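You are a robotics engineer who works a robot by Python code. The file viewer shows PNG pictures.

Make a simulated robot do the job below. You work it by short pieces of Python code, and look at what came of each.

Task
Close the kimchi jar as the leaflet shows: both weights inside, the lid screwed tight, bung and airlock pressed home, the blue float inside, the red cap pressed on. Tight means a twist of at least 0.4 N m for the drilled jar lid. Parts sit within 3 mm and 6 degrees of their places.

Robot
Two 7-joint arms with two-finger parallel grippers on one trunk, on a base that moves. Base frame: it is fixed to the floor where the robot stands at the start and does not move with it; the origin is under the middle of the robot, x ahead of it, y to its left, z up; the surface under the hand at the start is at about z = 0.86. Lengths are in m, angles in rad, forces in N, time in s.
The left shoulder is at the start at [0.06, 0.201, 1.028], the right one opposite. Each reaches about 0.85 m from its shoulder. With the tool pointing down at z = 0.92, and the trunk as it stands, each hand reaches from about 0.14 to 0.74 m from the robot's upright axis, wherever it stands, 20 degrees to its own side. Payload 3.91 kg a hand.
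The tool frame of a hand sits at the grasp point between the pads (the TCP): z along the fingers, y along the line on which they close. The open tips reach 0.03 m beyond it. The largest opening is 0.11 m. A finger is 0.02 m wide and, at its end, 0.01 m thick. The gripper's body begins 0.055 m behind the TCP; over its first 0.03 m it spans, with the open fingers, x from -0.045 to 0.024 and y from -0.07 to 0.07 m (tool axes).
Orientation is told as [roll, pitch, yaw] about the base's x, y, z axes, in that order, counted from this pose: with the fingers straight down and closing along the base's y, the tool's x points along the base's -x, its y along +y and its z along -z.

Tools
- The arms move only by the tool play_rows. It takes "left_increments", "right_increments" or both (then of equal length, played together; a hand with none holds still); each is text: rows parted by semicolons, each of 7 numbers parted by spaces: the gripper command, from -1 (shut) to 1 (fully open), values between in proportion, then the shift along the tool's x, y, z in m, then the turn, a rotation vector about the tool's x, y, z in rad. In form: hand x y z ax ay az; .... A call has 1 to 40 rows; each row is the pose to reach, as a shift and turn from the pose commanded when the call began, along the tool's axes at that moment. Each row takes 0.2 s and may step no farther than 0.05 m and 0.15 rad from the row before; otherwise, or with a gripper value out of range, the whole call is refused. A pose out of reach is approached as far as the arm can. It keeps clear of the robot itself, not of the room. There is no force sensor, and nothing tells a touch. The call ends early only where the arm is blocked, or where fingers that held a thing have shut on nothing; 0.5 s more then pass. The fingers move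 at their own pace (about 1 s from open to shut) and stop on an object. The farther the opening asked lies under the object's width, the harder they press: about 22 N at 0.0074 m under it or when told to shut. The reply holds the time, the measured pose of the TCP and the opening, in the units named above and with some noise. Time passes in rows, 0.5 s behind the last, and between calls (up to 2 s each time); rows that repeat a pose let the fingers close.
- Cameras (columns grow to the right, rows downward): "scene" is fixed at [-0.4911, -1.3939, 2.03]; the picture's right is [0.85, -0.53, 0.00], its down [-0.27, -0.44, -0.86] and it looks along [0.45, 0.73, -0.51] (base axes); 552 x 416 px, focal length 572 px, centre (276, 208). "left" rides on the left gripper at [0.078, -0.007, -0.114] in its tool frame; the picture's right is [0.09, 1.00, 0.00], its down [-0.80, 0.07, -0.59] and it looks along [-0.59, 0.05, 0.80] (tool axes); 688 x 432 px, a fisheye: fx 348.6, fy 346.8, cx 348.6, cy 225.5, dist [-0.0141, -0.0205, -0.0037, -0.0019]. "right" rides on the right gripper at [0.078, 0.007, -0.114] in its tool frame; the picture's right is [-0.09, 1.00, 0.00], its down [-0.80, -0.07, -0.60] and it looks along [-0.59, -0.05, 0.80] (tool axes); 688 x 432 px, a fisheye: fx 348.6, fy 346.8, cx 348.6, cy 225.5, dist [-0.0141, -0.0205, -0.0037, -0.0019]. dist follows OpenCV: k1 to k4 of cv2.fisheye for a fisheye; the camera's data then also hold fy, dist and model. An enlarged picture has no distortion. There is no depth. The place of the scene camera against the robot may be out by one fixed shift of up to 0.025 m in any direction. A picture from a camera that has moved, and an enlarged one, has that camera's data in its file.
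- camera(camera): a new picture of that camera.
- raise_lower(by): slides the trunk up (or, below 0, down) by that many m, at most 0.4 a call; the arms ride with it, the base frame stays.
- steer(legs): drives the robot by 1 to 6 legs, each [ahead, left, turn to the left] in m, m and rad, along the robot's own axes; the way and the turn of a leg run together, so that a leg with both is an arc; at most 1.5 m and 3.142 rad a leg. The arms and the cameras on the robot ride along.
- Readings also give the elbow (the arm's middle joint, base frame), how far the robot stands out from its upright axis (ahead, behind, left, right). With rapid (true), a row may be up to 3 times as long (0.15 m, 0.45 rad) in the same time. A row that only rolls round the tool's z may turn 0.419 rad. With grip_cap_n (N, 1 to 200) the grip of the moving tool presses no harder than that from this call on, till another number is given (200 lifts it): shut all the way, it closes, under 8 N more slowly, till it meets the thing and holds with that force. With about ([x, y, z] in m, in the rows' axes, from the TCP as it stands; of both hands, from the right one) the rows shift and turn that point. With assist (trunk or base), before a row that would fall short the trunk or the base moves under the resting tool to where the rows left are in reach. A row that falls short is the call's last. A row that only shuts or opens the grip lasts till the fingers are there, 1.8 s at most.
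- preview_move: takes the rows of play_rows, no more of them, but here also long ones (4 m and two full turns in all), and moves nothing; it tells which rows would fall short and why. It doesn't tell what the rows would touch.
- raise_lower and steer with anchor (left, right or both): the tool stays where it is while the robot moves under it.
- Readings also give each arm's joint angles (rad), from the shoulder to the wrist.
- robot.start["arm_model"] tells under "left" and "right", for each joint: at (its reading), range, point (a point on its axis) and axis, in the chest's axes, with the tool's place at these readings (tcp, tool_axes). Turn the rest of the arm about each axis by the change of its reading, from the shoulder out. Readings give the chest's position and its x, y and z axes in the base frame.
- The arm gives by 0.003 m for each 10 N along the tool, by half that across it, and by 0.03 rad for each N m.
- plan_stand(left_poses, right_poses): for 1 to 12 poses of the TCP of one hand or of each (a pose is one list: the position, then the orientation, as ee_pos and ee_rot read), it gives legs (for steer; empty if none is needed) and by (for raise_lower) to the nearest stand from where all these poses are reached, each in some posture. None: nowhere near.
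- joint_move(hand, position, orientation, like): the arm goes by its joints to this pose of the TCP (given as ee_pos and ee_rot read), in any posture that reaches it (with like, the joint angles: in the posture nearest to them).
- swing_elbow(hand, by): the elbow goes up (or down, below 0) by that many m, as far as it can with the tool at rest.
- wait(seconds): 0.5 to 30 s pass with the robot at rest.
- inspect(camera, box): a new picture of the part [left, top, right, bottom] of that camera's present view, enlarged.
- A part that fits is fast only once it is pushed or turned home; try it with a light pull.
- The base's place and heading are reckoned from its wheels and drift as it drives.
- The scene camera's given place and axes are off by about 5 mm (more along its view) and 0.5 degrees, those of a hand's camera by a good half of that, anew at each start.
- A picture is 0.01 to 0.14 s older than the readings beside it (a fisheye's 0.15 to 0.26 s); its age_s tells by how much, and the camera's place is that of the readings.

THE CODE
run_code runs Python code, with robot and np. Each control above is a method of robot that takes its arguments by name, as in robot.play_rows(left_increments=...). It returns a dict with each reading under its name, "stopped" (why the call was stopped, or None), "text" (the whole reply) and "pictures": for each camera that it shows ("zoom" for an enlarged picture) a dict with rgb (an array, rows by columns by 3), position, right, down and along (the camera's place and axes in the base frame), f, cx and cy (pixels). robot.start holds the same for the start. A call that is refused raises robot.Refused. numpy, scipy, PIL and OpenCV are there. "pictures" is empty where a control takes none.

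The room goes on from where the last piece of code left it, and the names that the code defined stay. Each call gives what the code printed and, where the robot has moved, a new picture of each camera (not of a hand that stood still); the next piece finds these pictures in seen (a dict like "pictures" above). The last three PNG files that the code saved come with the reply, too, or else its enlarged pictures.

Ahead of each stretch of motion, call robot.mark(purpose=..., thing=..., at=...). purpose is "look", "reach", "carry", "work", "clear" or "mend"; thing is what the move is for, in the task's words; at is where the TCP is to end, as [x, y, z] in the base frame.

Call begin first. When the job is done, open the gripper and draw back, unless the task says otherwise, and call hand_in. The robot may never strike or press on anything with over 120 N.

Request:
begin()

```text
The code runs in /workdir/runs/start0.
clock: 0.0
left_ee_pos: [0.3371, 0.2928, 1.154]
left_ee_rot: [0.0, 0.002, 0.0]
left_gripper_width: 0.1098
left_joint angles: [-0.01, -0.108, 0.08, 1.656, -0.34, 1.623, 0.079]
left_elbow: [0.0207, 0.3195, 1.3466]
right_ee_pos: [0.4391, -0.0745, 1.1974]
right_ee_rot: [0.0, 0.001, 0.001]
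right_gripper_width: 0.1099
right_joint angles: [-0.923, 0.468, -0.565, 1.141, -0.08, 1.733, 0.382]
right_elbow: [0.1512, -0.1907, 1.3526]
trunk travel left (down, up): [-0.472, 0.118]
robot x, y, heading: [-0.0033, -0.0016, -0.0]
stands out: [0.488, 0.287, 0.38, 0.298]
chest position: [0.001, 0.0012, 1.028]
chest axes: [[1.0, 0.0, -0.0012], [0.0, 1.0, -0.0006], [0.0012, 0.0006, 1.0]]
at 0 s; pictures: scene, right, left
```

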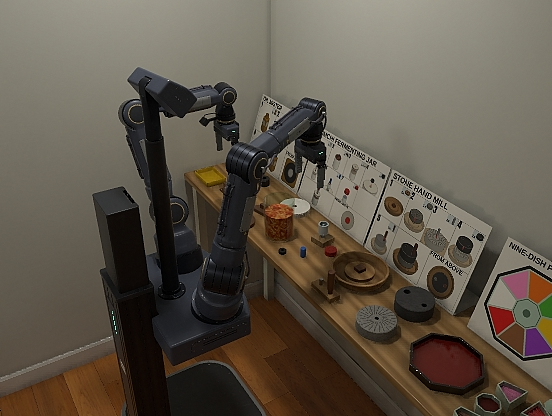

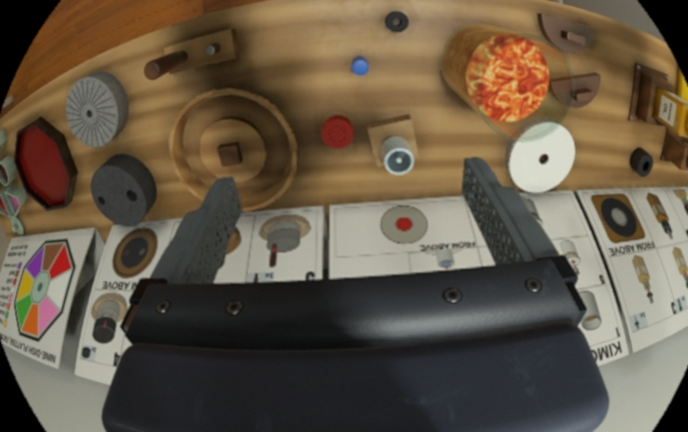

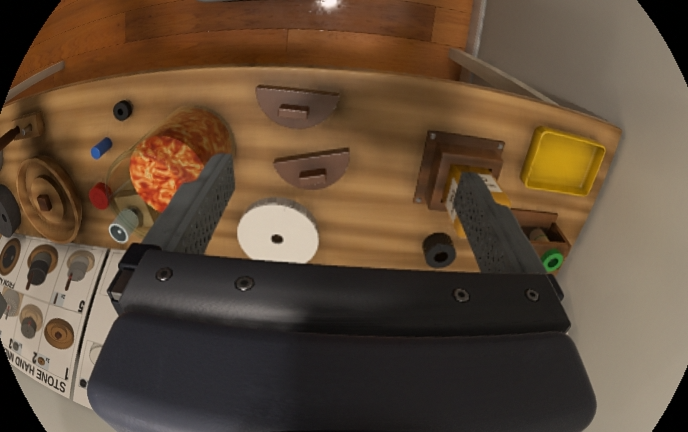

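```python
import numpy as np, cv2
from PIL import Image
print(robot.start.keys())
print(robot.start['arm_model'])
for k,v in robot.start['pictures'].items():
    print(k,{a:b for a,b in v.items() if a!='rgb'})
r=robot.inspect(camera='scene',box=[295,120,405,250])
Image.fromarray(r['pictures']['zoom']['rgb']).save('a.png')
print({a:b for a,b in r['pictures']['zoom'].items() if a!='rgb'}, r['pictures']['zoom']['rgb'].shape)
r=robot.inspect(camera='scene',box=[245,175,355,270])
Image.fromarray(r['pictures']['zoom']['rgb']).save('b.png')
r=robot.inspect(camera='right',box=[310,0,620,210])
Image.fromarray(r['pictures']['zoom']['rgb']).save('c.png')
print(r['text'])
```

```text
dict_keys(['stopped', 'text', 'clock', 'left_ee_pos', 'left_ee_rot', 'left_gripper_width', 'left_joint angles', 'left_elbow', 'right_ee_pos', 'right_ee_rot', 'right_gripper_width', 'right_joint angles', 'right_elbow', 'trunk travel left (down, up)', 'robot x, y, heading', 'stands out', 'chest position', 'chest axes', 'pictures', 'arm_model'])
{'left': {'at': [-0.01082, -0.10734, 0.08081, 1.65597, -0.34034, 1.62246, 0.07837], 'range': [[-2.25147, 2.25147], [-1.46608, 2.05949], [-2.56563, 2.56563], [0.03491, 2.6529], [-2.86234, 2.86234], [-2.00713, 2.00713], [-3.00197, 3.00197]], 'point': [[0.0589, 0.1457, -0.1508], [0.0587, 0.2008, 0.0004], [0.0477, 0.2354, 0.0951], [0.0221, 0.3162, 0.316], [0.1215, 0.3084, 0.3213], [0.3327, 0.2918, 0.3325], [0.3328, 0.2918, 0.2625]], 'axis': [[-0.0012, 0.3423, 0.9396], [0.0112, 0.9395, -0.3423], [0.1083, -0.3415, -0.9337], [0.0914, 0.9386, -0.3327], [-0.9955, 0.0782, -0.053], [0.0783, 0.9969, 0.0007], [-0.0014, -0.0006, 1.0]], 'slides': [False, False, False, False, False, False, False], 'tcp': [0.333, 0.2919, 0.1275], 'tool_axes': [[-1.0, 0.0, -0.0014], [0.0, 1.0, 0.0006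], [0.0014, 0.0006, -1.0]]}, 'right': {'at': [-0.92276, 0.46705, -0.56566, 1.14214, -0.08011, 1.73276, 0.38293], 'range': [[-2.25147, 2.25147], [-1.46608, 2.05949], [-2.56563, 2.56563], [0.03491, 2.6529], [-2.86234, 2.86234], [-2.00713, 2.00713], [-3.00197, 3.00197]], 'point': [[0.0589, -0.1467, -0.151], [0.0587, -0.202, 0.0002], [0.0862, -0.1989, 0.0977], [0.1502, -0.1917, 0.3254], [0.2416, -0.1549, 0.3417], [0.4358, -0.0768, 0.3762], [0.4359, -0.0767, 0.3062]], 'axis': [[0.0012, 0.3435, -0.9392], [-0.7975, 0.5669, 0.2063], [0.2706, 0.0305, 0.9622], [-0.3843, 0.9198, 0.0789], [0.9153, 0.3684, 0.1629], [-0.3734, 0.9277, 0.0], [0.0016, 0.0007, -1.0]], 'slides': [False, False, False, False, False, False, False], 'tcp': [0.4361, -0.0766, 0.1712], 'tool_axes': [[-1.0, 0.0003, -0.0016], [0.0003, 1.0, 0.0007], [0.0016, 0.0007, -1.0]]}}
scene {'position': array([-0.4911, -1.3939,  2.03  ]), 'right': array([ 0.8506, -0.5258,  0.    ]), 'down': array([-0.2703, -0.4372, -0.8578]), 'along': array([ 0.451 ,  0.7296, -0.514 ]), 'f': 571.5, 'cx': 276.0, 'cy': 208.0, 'age_s': 0.077}
right {'position': array([ 0.3611, -0.0684,  1.3121]), 'right': array([ 0.087 ,  0.9962, -0.0017]), 'down': array([ 0.8016, -0.069 ,  0.5938]), 'along': array([ 0.5914, -0.053 , -0.8046]), 'f': 348.6, 'cx': 348.6, 'cy': 225.5, 'fy': 346.8, 'dist': array([-0.0141, -0.0205, -0.0037, -0.0019]), 'model': 'fisheye', 'age_s': 0.224}
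left {'position': array([0.2576, 0.2858, 1.2675]), 'right': array([-0.087 ,  0.9962, -0.0011]), 'down': array([0.801 , 0.0706, 0.5945]), 'along': array([ 0.5924,  0.0508, -0.804 ]), 'f': 348.6, 'cx': 348.6, 'cy': 225.5, 'fy': 346.8, 'dist': array([-0.0141, -0.0205, -0.0037, -0.0019]), 'model': 'fisheye', 'age_s': 0.189}
{'position': array([-0.4911, -1.3939,  2.03  ]), 'right': array([ 0.8506, -0.5258,  0.    ]), 'down': array([-0.2703, -0.4372, -0.8578]), 'along': array([ 0.451 ,  0.7296, -0.514 ]), 'f': 1828.7, 'cx': 39.2, 'cy': 281.6, 'age_s': 0.077} (416, 552, 3)
1.29 times; it has an f, cx and cy of its own
at 0 s; pictures: a.png, b.png, c.png
```

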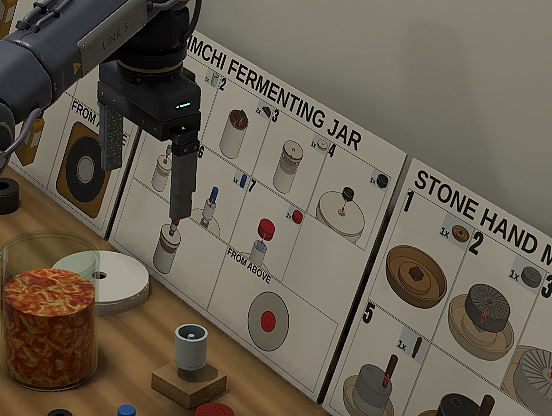

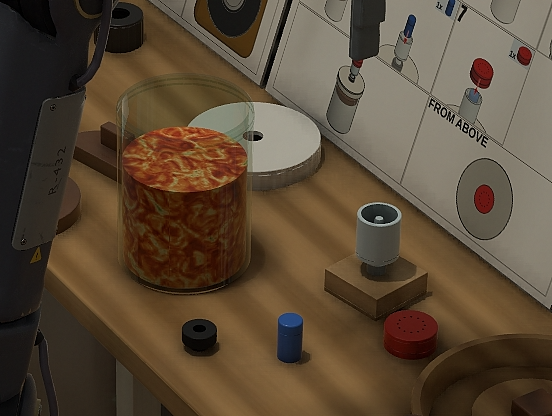

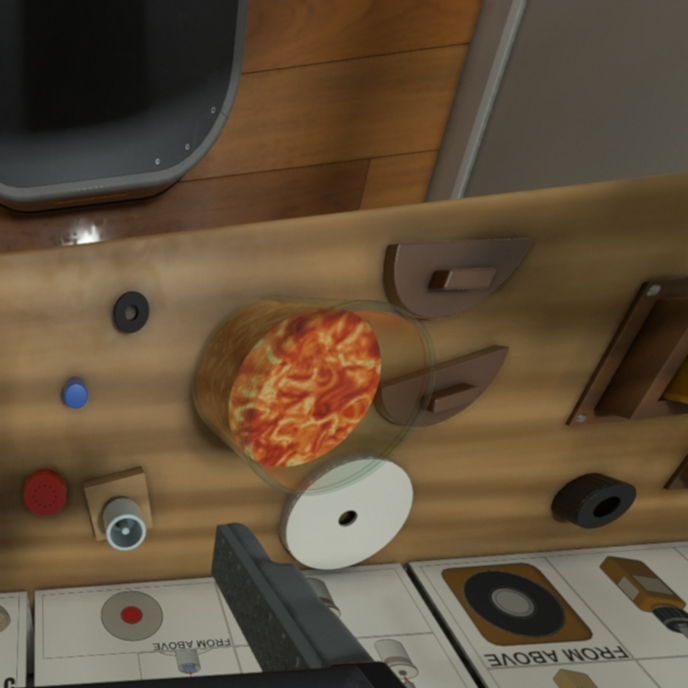

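```python
def zoom(cam,box,name=None,up=1):
    r=robot.inspect(camera=cam,box=box)
    p=r['pictures']['zoom']
    if name:
        im=Image.fromarray(p['rgb'])
        if up!=1: im=im.resize((int(im.width*up),int(im.height*up)),Image.LANCZOS)
        im.save(name)
    return p
z=zoom('scene',[320,135,388,186],'a.png',2)
z=zoom('scene',[300,160,368,211],'b.png',2)
z=zoom('left',[215,60,375,270],'c.png',1.5)
```

```text
at 0 s; pictures: a.png, b.png, c.png
```

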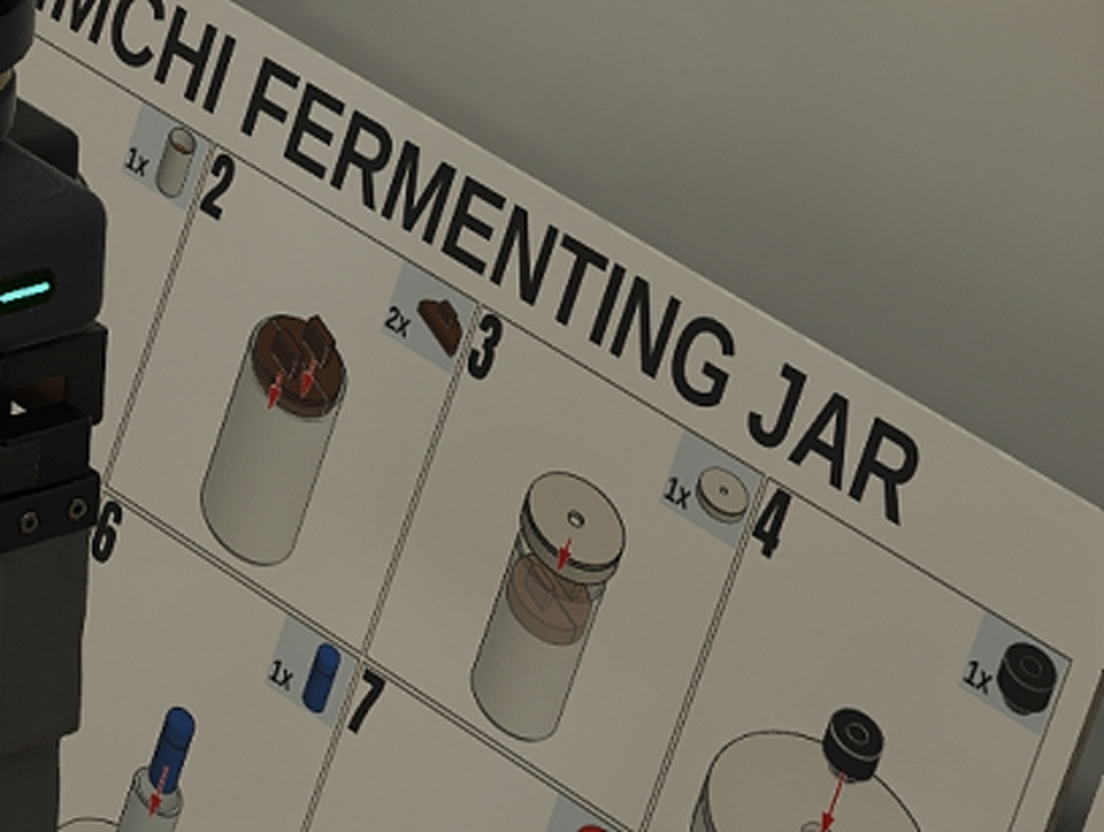

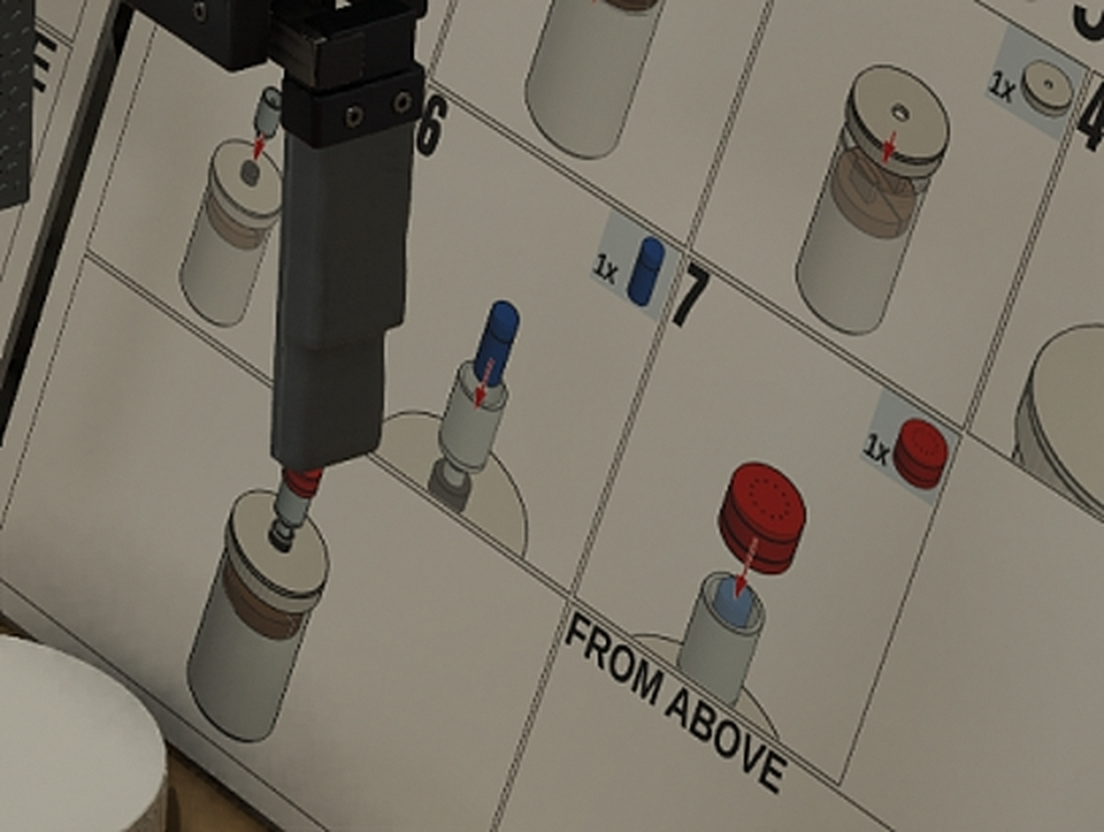

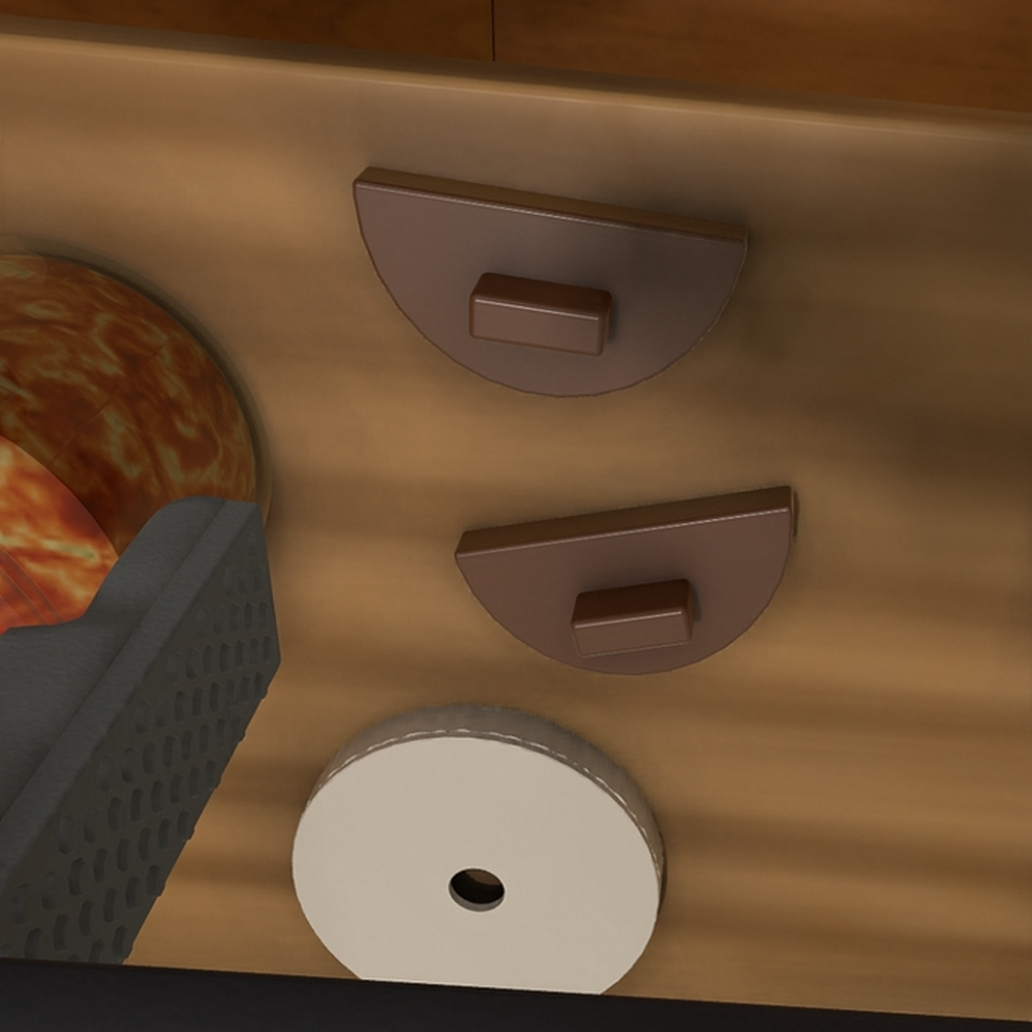

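```python
def ray(p,u,v):
    if p.get('model')=='fisheye':
        K=np.array([[p['f'],0,p['cx']],[0,p['fy'],p['cy']],[0,0,1]])
        xy=cv2.fisheye.undistortPoints(np.array([[[u,v]]],float),K,np.array(p['dist']))[0,0]
    else:
        xy=[(u-p['cx'])/p['f'],(v-p['cy'])/p.get('fy',p['f'])]
    d=np.array(p['along'])+xy[0]*np.array(p['right'])+xy[1]*np.array(p['down'])
    return np.array(p['position']),d/np.linalg.norm(d)
def onz(p,u,v,z):
    o,d=ray(p,u,v); return o+d*(z-o[2])/d[2]
def proj(p,X):
    X=np.atleast_2d(X)-np.array(p['position'])
    c=np.stack([X@p['right'],X@p['down'],X@p['along']],1)
    if p.get('model')=='fisheye':
        r=np.hypot(c[:,0],c[:,1]); th=np.arctan2(r,c[:,2]); k=p['dist']
        td=th*(1+k[0]*th**2+k[1]*th**4+k[2]*th**6+k[3]*th**8)
        return np.stack([p['cx']+p['f']*td*c[:,0]/r,p['cy']+p['fy']*td*c[:,1]/r],1)
    return np.stack([p['cx']+p['f']*c[:,0]/c[:,2],p['cy']+p.get('fy',p['f'])*c[:,1]/c[:,2]],1)
def tri(*obs):
    A=np.zeros((3,3));b=np.zeros(3);rs=[]
    for p,u,v in obs:
        o,d=ray(p,u,v);M=np.eye(3)-np.outer(d,d);A+=M;b+=M@o;rs.append((o,M))
    X=np.linalg.solve(A,b)
    return X,[round(float(np.linalg.norm(M@(X-o))),4) for o,M in rs]
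np.set_printoptions(precision=4,suppress=True)
Z={}
Z['L_w']=z
Z['R_small']=zoom('right',[305,0,455,190],'a.png',1.5)
Z['L_small']=zoom('left',[60,80,200,260],'b.png',1.5)
Z['S_small']=zoom('scene',[272,215,342,267],'c.png',2)
for k,p in Z.items(): print(k,{a:b for a,b in p.items() if a!='rgb'},p['rgb'].shape)
```

```text
L_w {'position': array([0.2576, 0.2858, 1.2675]), 'right': array([-0.087 ,  0.9962, -0.0011]), 'down': array([0.801 , 0.0706, 0.5945]), 'along': array([ 0.5924,  0.0508, -0.804 ]), 'f': 997.4, 'cx': 524.3, 'cy': 552.0, 'age_s': 0.189} (688, 688, 3)
R_small {'position': array([ 0.3611, -0.0684,  1.3121]), 'right': array([ 0.087 ,  0.9962, -0.0017]), 'down': array([ 0.8016, -0.069 ,  0.5938]), 'along': array([ 0.5914, -0.053 , -0.8046]), 'f': 977.1, 'cx': 231.9, 'cy': 788.7, 'age_s': 0.224} (688, 688, 3)
L_small {'position': array([0.2576, 0.2858, 1.2675]), 'right': array([-0.087 ,  0.9962, -0.0011]), 'down': array([0.801 , 0.0706, 0.5945]), 'along': array([ 0.5924,  0.0508, -0.804 ]), 'f': 837.9, 'cx': 1071.1, 'cy': 558.0, 'age_s': 0.189} (688, 688, 3)
S_small {'position': array([-0.4911, -1.3939,  2.03  ]), 'right': array([ 0.8506, -0.5258,  0.    ]), 'down': array([-0.2703, -0.4372, -0.8578]), 'along': array([ 0.451 ,  0.7296, -0.514 ]), 'f': 4506.5, 'cx': 31.5, 'cy': -52.2, 'age_s': 0.077} (416, 552, 3)
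at 0 s; pictures: a.png, b.png, c.png
```

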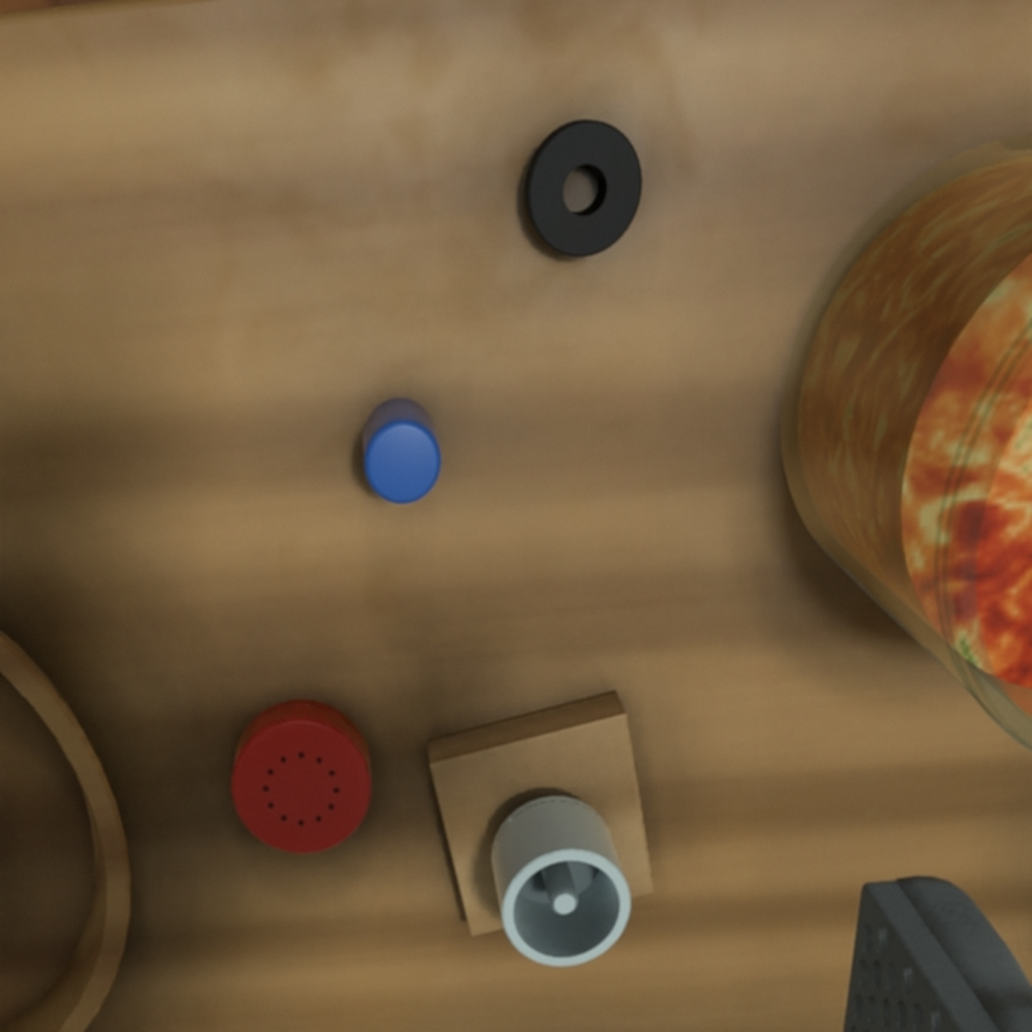

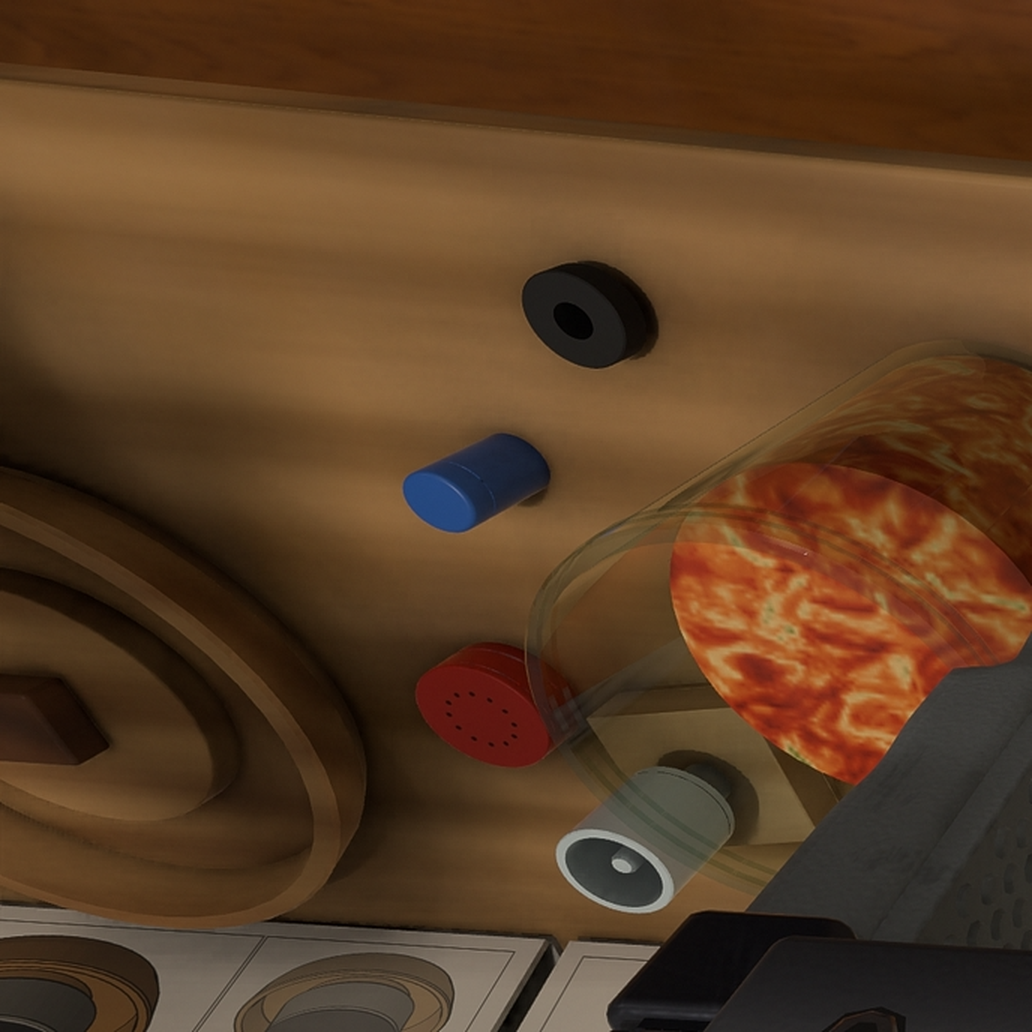

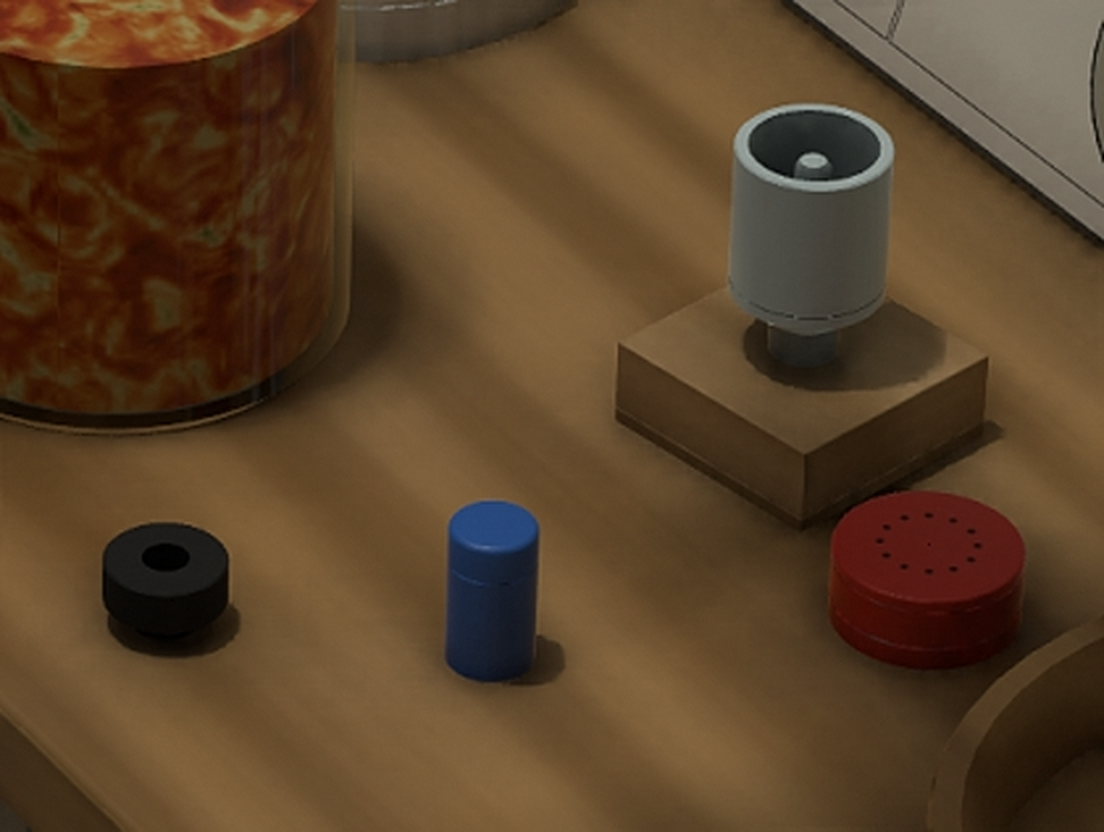

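```python
def o(k,u,v,up): return (Z[k],u/up,v/up)
F={
'bung':[(584,189),(573,320),(165,557)],
'float':[(402,461),(439,502),(493,526)],
'cap':[(301,789),(482,719),(929,544)],
'airtop':[(566,907),(615,871),(814,148)],
'airpin':[(565,903),(623,865),(813,161)],
}
for k,v in F.items():
    a,b,c=o('R_small',*v[0],1.5),o('L_small',*v[1],1.5),o('S_small',*v[2],2)
    print(k,'RL',tri(a,b),'RS',tri(a,c),'all',tri(a,b,c))
Z['R_jar']=zoom('right',[435,10,615,200],'a.png',1.5)
Z['L_jar']=zoom('left',[95,90,250,245],'b.png',1.5)
Z['S_jar']=zoom('scene',[248,186,324,243],'c.png',2)
```

```text
bung RL (array([ 0.3831, -0.0127,  0.8753]), [0.0003, 0.0003]) RS (array([ 0.3852, -0.0146,  0.8805]), [0.0024, 0.0024]) all (array([ 0.3847, -0.0131,  0.8775]), [0.0014, 0.0027, 0.004])
float RL (array([ 0.4369, -0.0617,  0.8935]), [0.0004, 0.0004]) RS (array([ 0.4391, -0.063 ,  0.8971]), [0.0027, 0.0027]) all (array([ 0.4385, -0.0622,  0.895 ]), [0.0016, 0.0026, 0.0041])
cap RL (array([ 0.5283, -0.0985,  0.878 ]), [0.0008, 0.0008]) RS (array([ 0.5316, -0.0993,  0.8791]), [0.0029, 0.0029]) all (array([ 0.5305, -0.0994,  0.8782]), [0.0018, 0.0026, 0.0042])
airtop RL (array([ 0.5469, -0.0241,  0.935 ]), [0.0007, 0.0007]) RS (array([ 0.5505, -0.025 ,  0.9362]), [0.0033, 0.0033]) all (array([ 0.5495, -0.0251,  0.9352]), [0.0022, 0.0027, 0.0046])
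airpin RL (array([ 0.5474, -0.024 ,  0.9312]), [0.0008, 0.0008]) RS (array([ 0.5507, -0.0248,  0.9326]), [0.0031, 0.0031]) all (array([ 0.5498, -0.0249,  0.9315]), [0.002, 0.0028, 0.0044])
at 0 s; pictures: a.png, b.png, c.png
```

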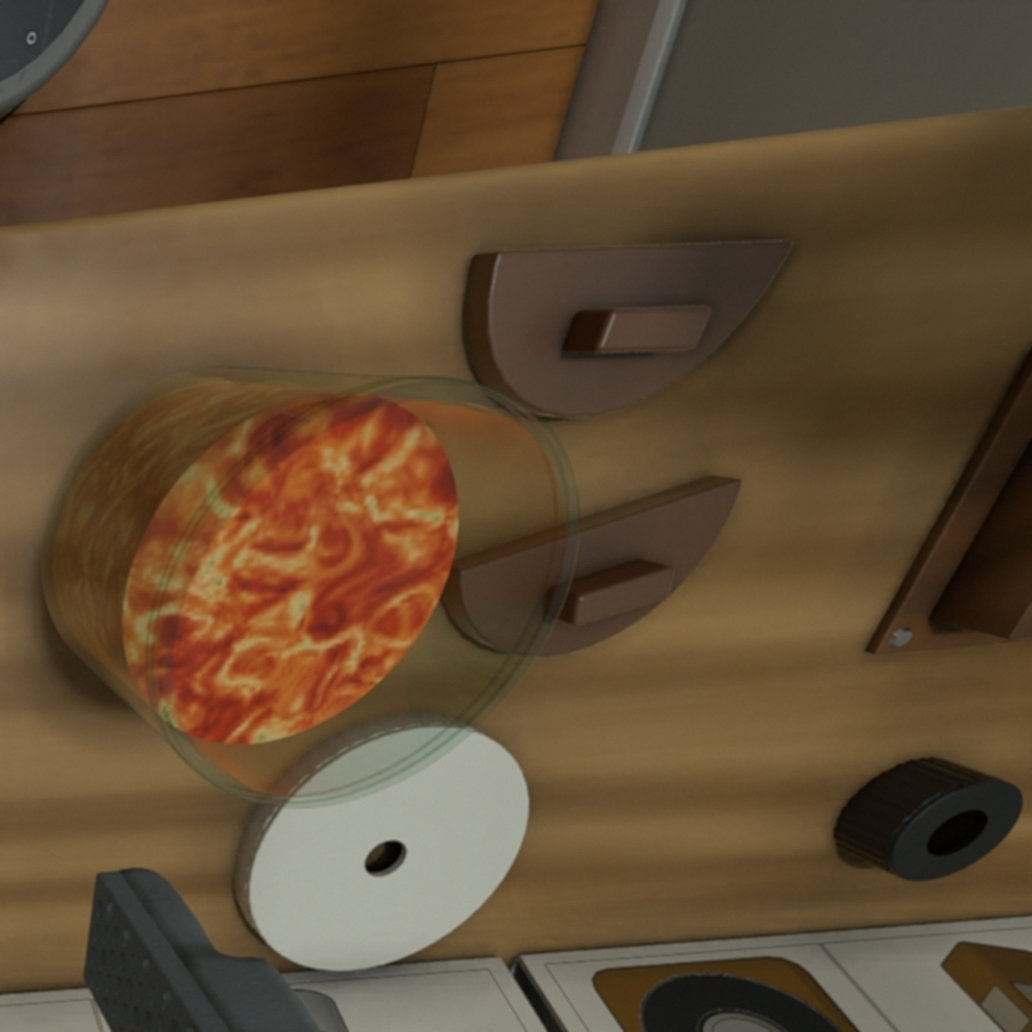

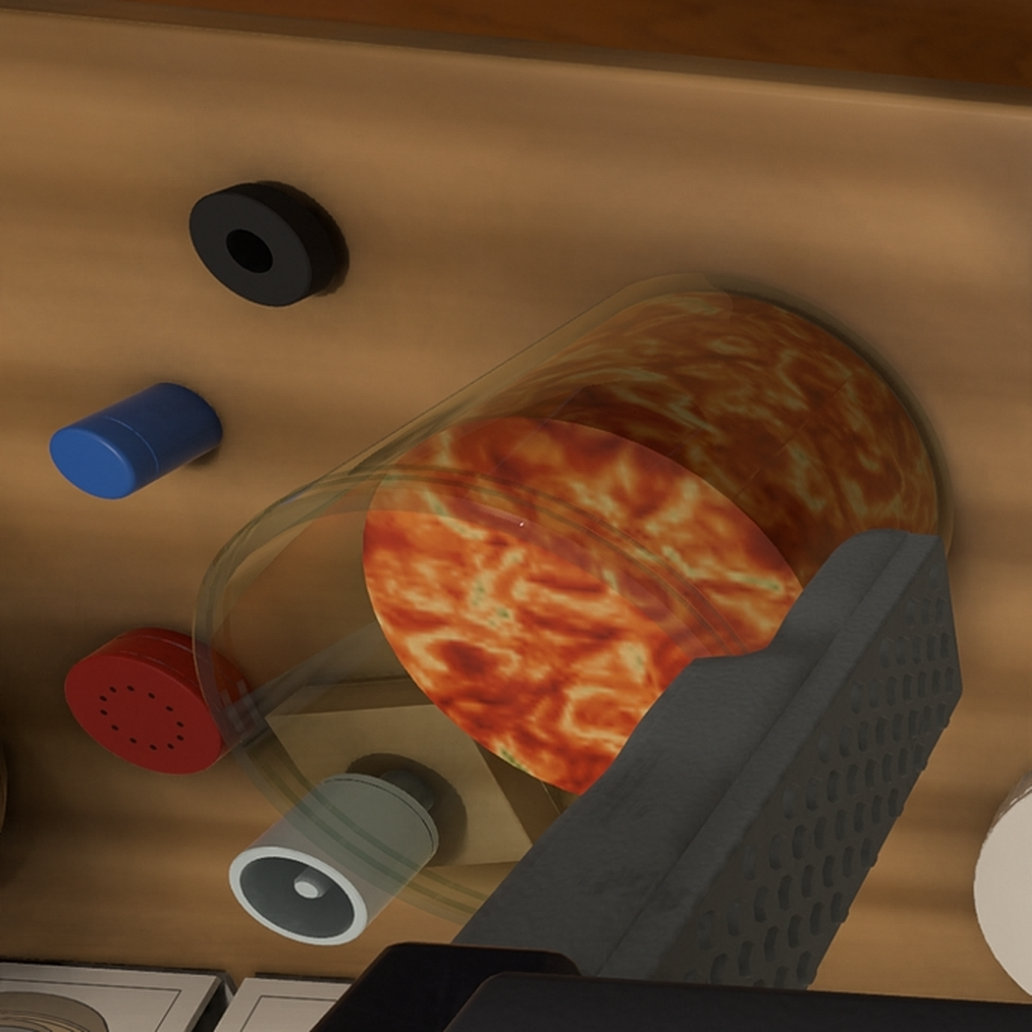

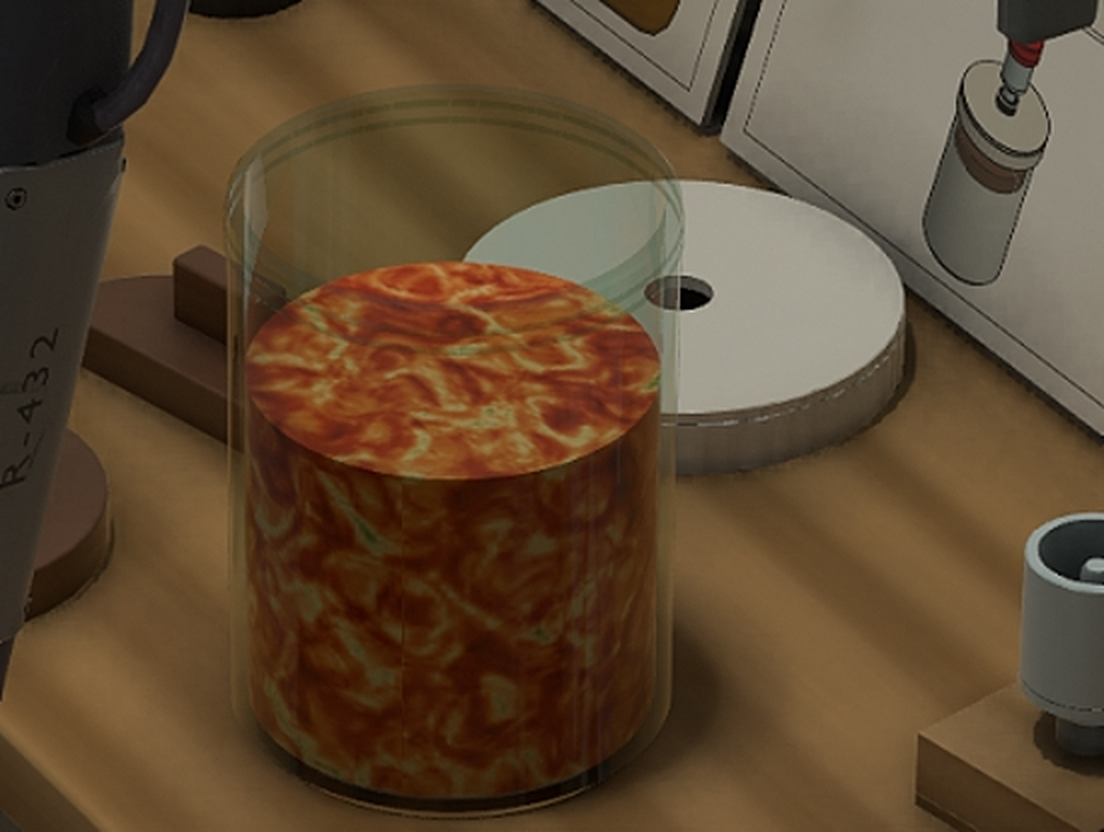

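```python
from scipy.optimize import least_squares
from scipy.spatial.transform import Rotation as Rot
print('lidhole',tri(o('R_jar',385,858,1.5),o('L_w',476,890,1.5)))
W={'w1 A':[(496,254),(355,182)],'w1 B':[(793,241),(745,241)],
'k1 a':[(613,308),(472,297)],'k1 b':[(712,306),(607,314)],'k1 c':[(696,349),(602,354)],'k1 d':[(597,352),(470,338)],
'w2 A':[(461,572),(456,555)],'w2 B':[(740,480),(791,507)],
'k2 a':[(579,597),(573,624)],'k2 b':[(673,568),(686,611)],'k2 c':[(670,596),(692,641)],'k2 d':[(576,625),(579,656)]}
P={}
for k,v in W.items():
    P[k],e=tri(o('R_jar',*v[0],1.5),o('L_w',*v[1],1.5)); print(k,P[k],e)
# scene shift
pts=[tri(o('R_small',*v[0],1.5),o('L_small',*v[1],1.5))[0] for v in F.values()]+[tri(o('R_jar',385,858,1.5),o('L_w',476,890,1.5))[0]]
obs=[o('S_small',*v[2],2) for v in F.values()]+[o('S_jar',679,293,2)]
for X,ob in zip(pts,obs):
    oo,d=ray(*ob); e=(X-oo)-d*((X-oo)@d); print(e)
def fitcirc(obs,x0,fixz=None):
    def res(x):
        z=x[2] if fixz is None else fixz
        return [np.linalg.norm(onz(p,u,v,z)[:2]-x[:2])-x[3] for p,u,v in obs]
    r=least_squares(res,x0); 
    if fixz is not None: r.x[2]=fixz
    return r.x,np.round(r.fun*1000,1)
kR=[(123,610),(150,510),(220,435),(300,399),(360,394),(420,418),(458,500),(440,600),(380,675),(300,732),(235,744),(170,722),(135,675)]
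kL=[(363,550),(380,480),(440,430),(515,417),(620,437),(700,480),(780,558),(375,615),(430,690),(510,760),(570,791)]
print('kimchi',fitcirc([o('R_jar',*p,1.5) for p in kR]+[o('L_jar',*p,1.5) for p in kL],[.44,.1,.95,.045]))
lR=[(529,805),(510,750),(440,726),(350,752),(275,820),(248,890),(275,945),(345,970),(430,945),(500,878)]
lL=[(293,860),(330,785),(400,745),(460,736),(550,755),(630,815),(660,890),(640,960),(320,938)]
print('lid',fitcirc([o('R_jar',*p,1.5) for p in lR]+[o('L_w',*p,1.5) for p in lL],[.54,.2,.88,.05]))
```

```text
lidhole (array([0.5786, 0.2097, 0.8796]), [0.0005, 0.0005])
w1 A [0.3585 0.1868 0.874 ] [0.0001, 0.0001]
w1 B [0.3636 0.2841 0.8759] [0.0001, 0.0001]
k1 a [0.3768 0.2183 0.8953] [0.0005, 0.0005]
k1 b [0.3788 0.2514 0.8943] [0.0001, 0.0001]
k1 c [0.3895 0.2506 0.8951] [0.0008, 0.0008]
k1 d [0.3879 0.2176 0.8952] [0.0004, 0.0004]
w2 A [0.4583 0.2075 0.8747] [0.0003, 0.0003]
w2 B [0.4349 0.3022 0.8749] [0.0002, 0.0002]
k2 a [0.4669 0.2433 0.8944] [0.0003, 0.0003]
k2 b [0.4597 0.2748 0.8945] [0.0001, 0.0001]
k2 c [0.4691 0.2771 0.8954] [0.0005, 0.0005]
k2 d [0.4767 0.2452 0.8956] [0.0005, 0.0005]
[-0.0056  0.0009 -0.0032]
[-0.0055  0.0013 -0.003 ]
[-0.0055  0.0023 -0.0024]
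[-0.0061  0.0024 -0.0028]
[-0.0058  0.0022 -0.0028]
[-0.0069  0.0019 -0.0037]
kimchi (array([0.4381, 0.099 , 0.9582, 0.0514]), array([-0.1,  1.4,  0.2, -1. , -0.7,  0.1,  0.4,  1.4, -0.6,  1. ,  0.9,
        0.2, -0.6,  0.3,  0.7,  0.7,  0.2, -0.2, -0.7, -1.1,  0.6, -1.6,
       -1.1, -0.5]))
lid (array([0.5788, 0.2106, 0.8788, 0.0606]), array([ 0.1,  0.6, -0.4, -0.9, -0.6,  0.9, -1. ,  0.6,  0.9, -1.3,  0.5,
       -0.5, -0. ,  0.7,  0.8,  0.2, -0.3, -0.3,  0.2]))
at 0 s; pictures: none, as the robot has not moved
```

```python
Z['L_f1']=zoom('left',[130,135,270,275],'a.png',1.5)
Z['L_f2']=zoom('left',[430,155,570,295],'b.png',1.5)
Z['S_grip']=zoom('scene',[195,95,355,200],'c.png',2)
r=robot.camera(camera='left'); print(r['text'], r.keys())
print({a:b for a,b in r['pictures']['left'].items() if a!='rgb'})
for uv in [(0,993),(502,957),(520,955),(1030,917)]:
    print(onz(*o('R_jar',*uv,1.5),0.86))
for uv in [(0,228),(1030,110)]:
    print(onz(*o('R_jar',*uv,1.5),0.86))
```

```text
taken dict_keys(['stopped', 'text', 'taken', 'pictures'])
{'position': array([0.2576, 0.2858, 1.2675]), 'right': array([-0.087 ,  0.9962, -0.0011]), 'down': array([0.801 , 0.0706, 0.5945]), 'along': array([ 0.5924,  0.0508, -0.804 ]), 'f': 348.6, 'cx': 348.6, 'cy': 225.5, 'fy': 346.8, 'dist': array([-0.0141, -0.0205, -0.0037, -0.0019]), 'model': 'fisheye', 'age_s': 0.189}
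[0.6507 0.0405 0.86  ]
[0.651  0.2995 0.86  ]
[0.6506 0.3084 0.86  ]
[0.65   0.5572 0.86  ]
[0.3362 0.0208 0.86  ]
[0.3359 0.357  0.86  ]
at 0 s; pictures: a.png, b.png, c.png
```

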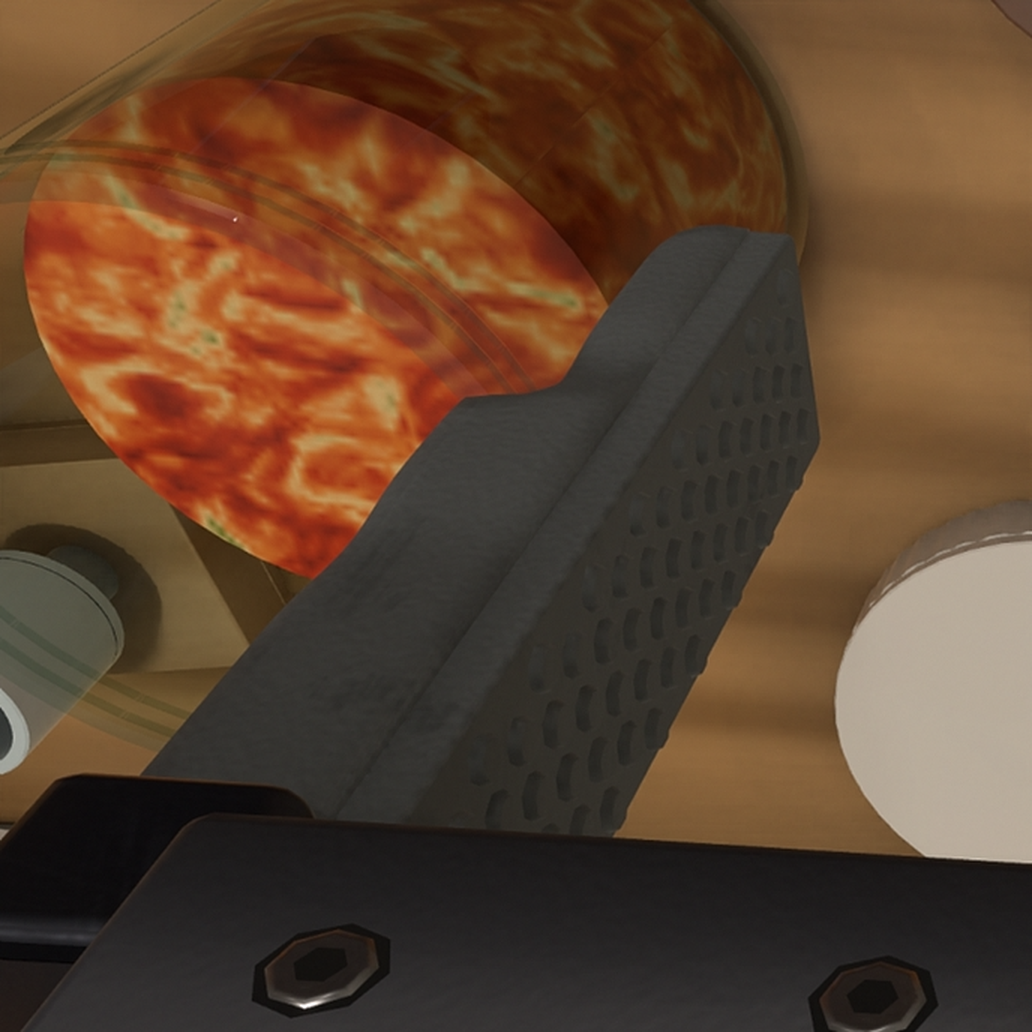

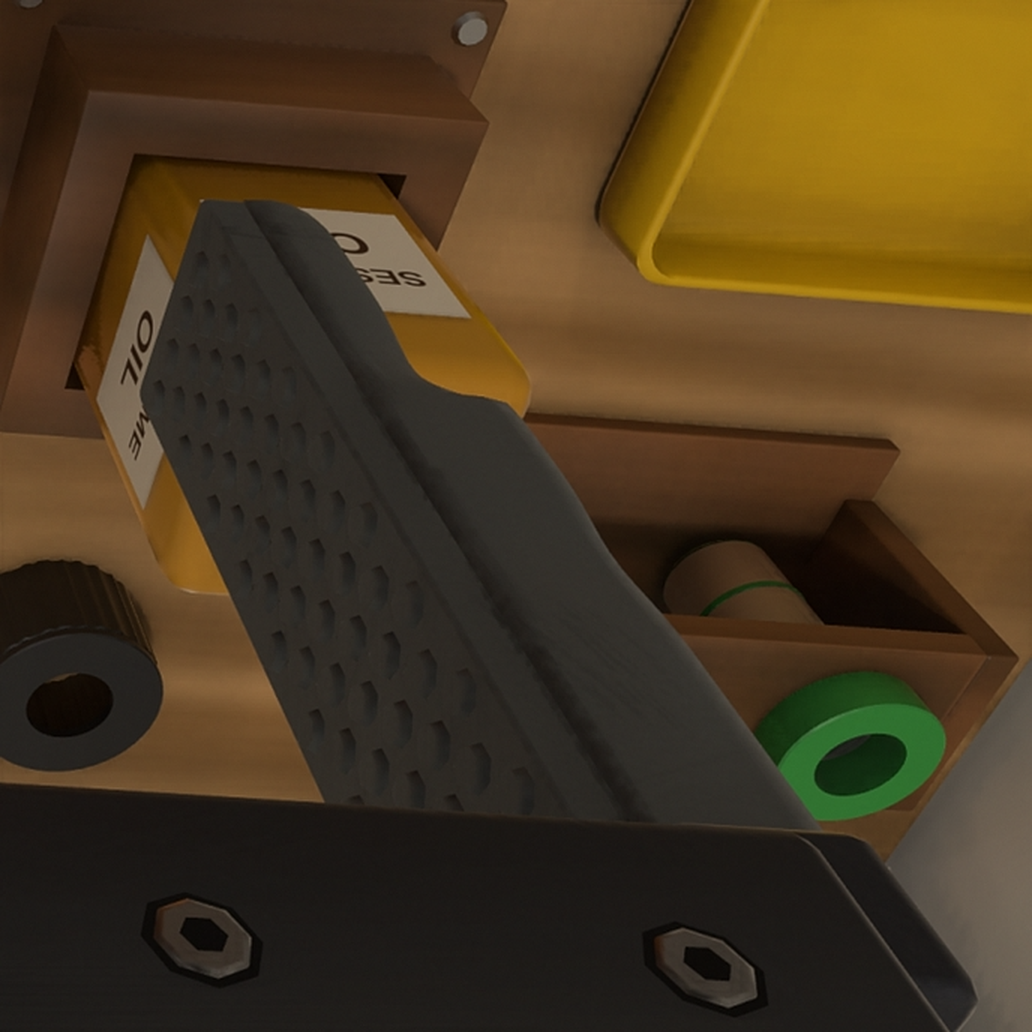

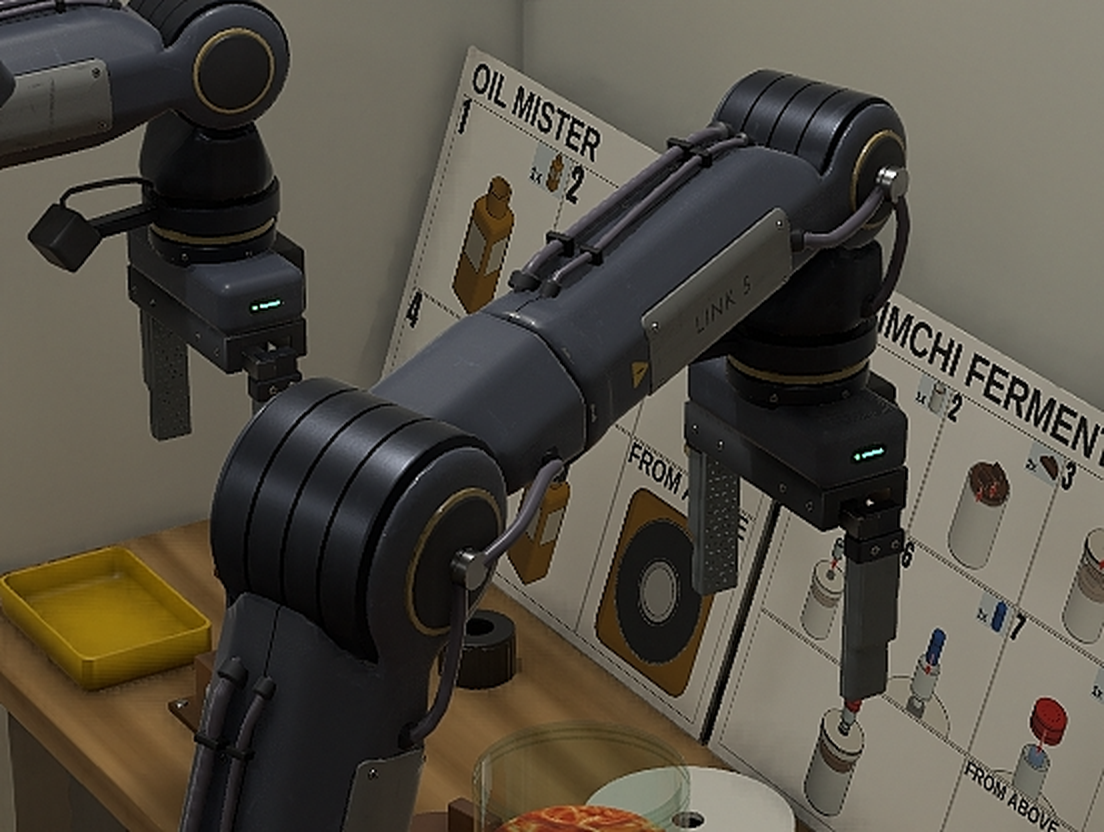

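```python
R0=np.diag([-1.,1,-1])
def rpy2R(r): return Rot.from_euler('xyz',r).as_matrix()@R0
def R2rpy(R): return Rot.from_matrix(R@R0.T).as_euler('xyz')
def Ryaw(y): return rpy2R([0,0,y])
S=robot.start
pL,RL=np.array(S['left_ee_pos']),rpy2R(S['left_ee_rot'])
pR,RR=np.array(S['right_ee_pos']),rpy2R(S['right_ee_rot'])
for h,p_,R_ in(('left',pL,RL),('right',pR,RR)):
    c=S['pictures'][h]; print(h,R_.T@(c['position']-p_),R_.T@c['right'],R_.T@c['down'],R_.T@c['along'])
def tool_on(ob,p,R,ax,val):
    oo,d=ray(*ob); oo=R.T@(oo-p); d=R.T@d
    return oo+d*(val-oo[ax])/d[ax]
for uv in [(792,236),(820,440),(410,820),(615,835)]:
    print(tool_on(o('L_f1',*uv,1.5),pL,RL,1,-0.055))
for uv in [(203,201),(142,387),(590,820),(328,802)]:
    print(tool_on(o('L_f2',*uv,1.5),pL,RL,1,0.055))
for uv in [(668,240),(560,385),(462,400),(142,775)]:
    print(tool_on(o('L_f1',*uv,1.5),pL,RL,0,0.01))
# scene correction
SS=np.array([-0.0059,0.0019,-0.003])
def sc(p):
    q=dict(p); q['position']=np.array(p['position'])+SS; return q
rimR=[(430,377),(500,390),(555,430),(579,510),(560,610),(500,705),(420,772),(310,808),(230,793),(170,740)]
rimL=[(192,640),(205,580),(250,520),(300,487),(215,725)]
rimS=[(455,83),(350,96),(270,130),(225,200),(560,96),(640,130),(685,200)]
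obs=[o('R_jar',*p,1.5) for p in rimR]+[o('L_jar',*p,1.5) for p in rimL]+[(sc(Z['S_jar']),p[0]/2,p[1]/2) for p in rimS]
print(fitcirc(obs,[.44,.1,1.0,.056]))
def circ(c,r,n=180,ax=None):
    t=np.linspace(0,2*np.pi,n,endpoint=False)
    P_=np.stack([r*np.cos(t),r*np.sin(t),0*t],1)
    if ax is not None: P_=P_@ax.T
    return np.array(c)+P_
def overlay(p,curves,name,up=1.5,gain=1.0):
    im=cv2.resize(np.clip(p['rgb'].astype(float)*gain,0,255).astype(np.uint8),None,fx=up,fy=up,interpolation=cv2.INTER_CUBIC)
    cols=[(0,255,0),(0,255,255),(255,0,255),(255,255,0),(255,255,255),(255,0,0)]
    for i,c in enumerate(curves):
        for u,v in proj(p,c)*up:
            if abs(u)<5000 and abs(v)<5000: cv2.circle(im,(int(u),int(v)),1,cols[i%6],-1)
    Image.fromarray(im).save(name)
J=np.array([0.4381,0.099])
cs=[circ([*J,1.005],.056,90),circ([*J,0.958],.0514,90),circ([*J,0.865],.056,90),circ([0.5786,0.2097,0.8796],0.06,90),circ([0.5786,0.2097,0.86],0.06,90)]
overlay(Z['R_jar'],cs,'a.png');overlay(Z['L_jar'],cs,'b.png');overlay(sc(Z['S_jar']),cs,'c.png',2)
```

```text
left [ 0.0797 -0.007  -0.1133] [0.087  0.9962 0.0013] [-0.7998  0.0706 -0.5961] [-0.594   0.0508  0.8028]
right [ 0.0781  0.0062 -0.1146] [-0.088   0.9961  0.0016] [-0.8009 -0.0698 -0.5946] [-0.5922 -0.0536  0.804 ]
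[ 0.0111 -0.055   0.0284]
[-0.0074 -0.055   0.0286]
[ 0.0103 -0.055  -0.0394]
[-0.0083 -0.055  -0.0198]
[0.0086 0.055  0.0337]
[-0.0099  0.055   0.0339]
[ 0.0102  0.055  -0.0393]
[-0.0103  0.055  -0.0174]
[ 0.01   -0.0646  0.0281]
[ 0.01   -0.0642  0.0048]
[ 0.01   -0.0695  0.0019]
[ 0.01   -0.0694 -0.0371]
(array([0.4387, 0.0992, 1.0077, 0.0564]), array([-0.2, -0.7, -0.2, -0.6, -0.6, -0.4,  0.1, -0.2, -0.6,  0.7, -0.4,
       -0.6,  0.4,  2.1, -0.8,  0.6,  0.3,  0.2,  0. ,  0.5,  0.4, -0.1]))
at 0 s; pictures: a.png, b.png, c.png
```

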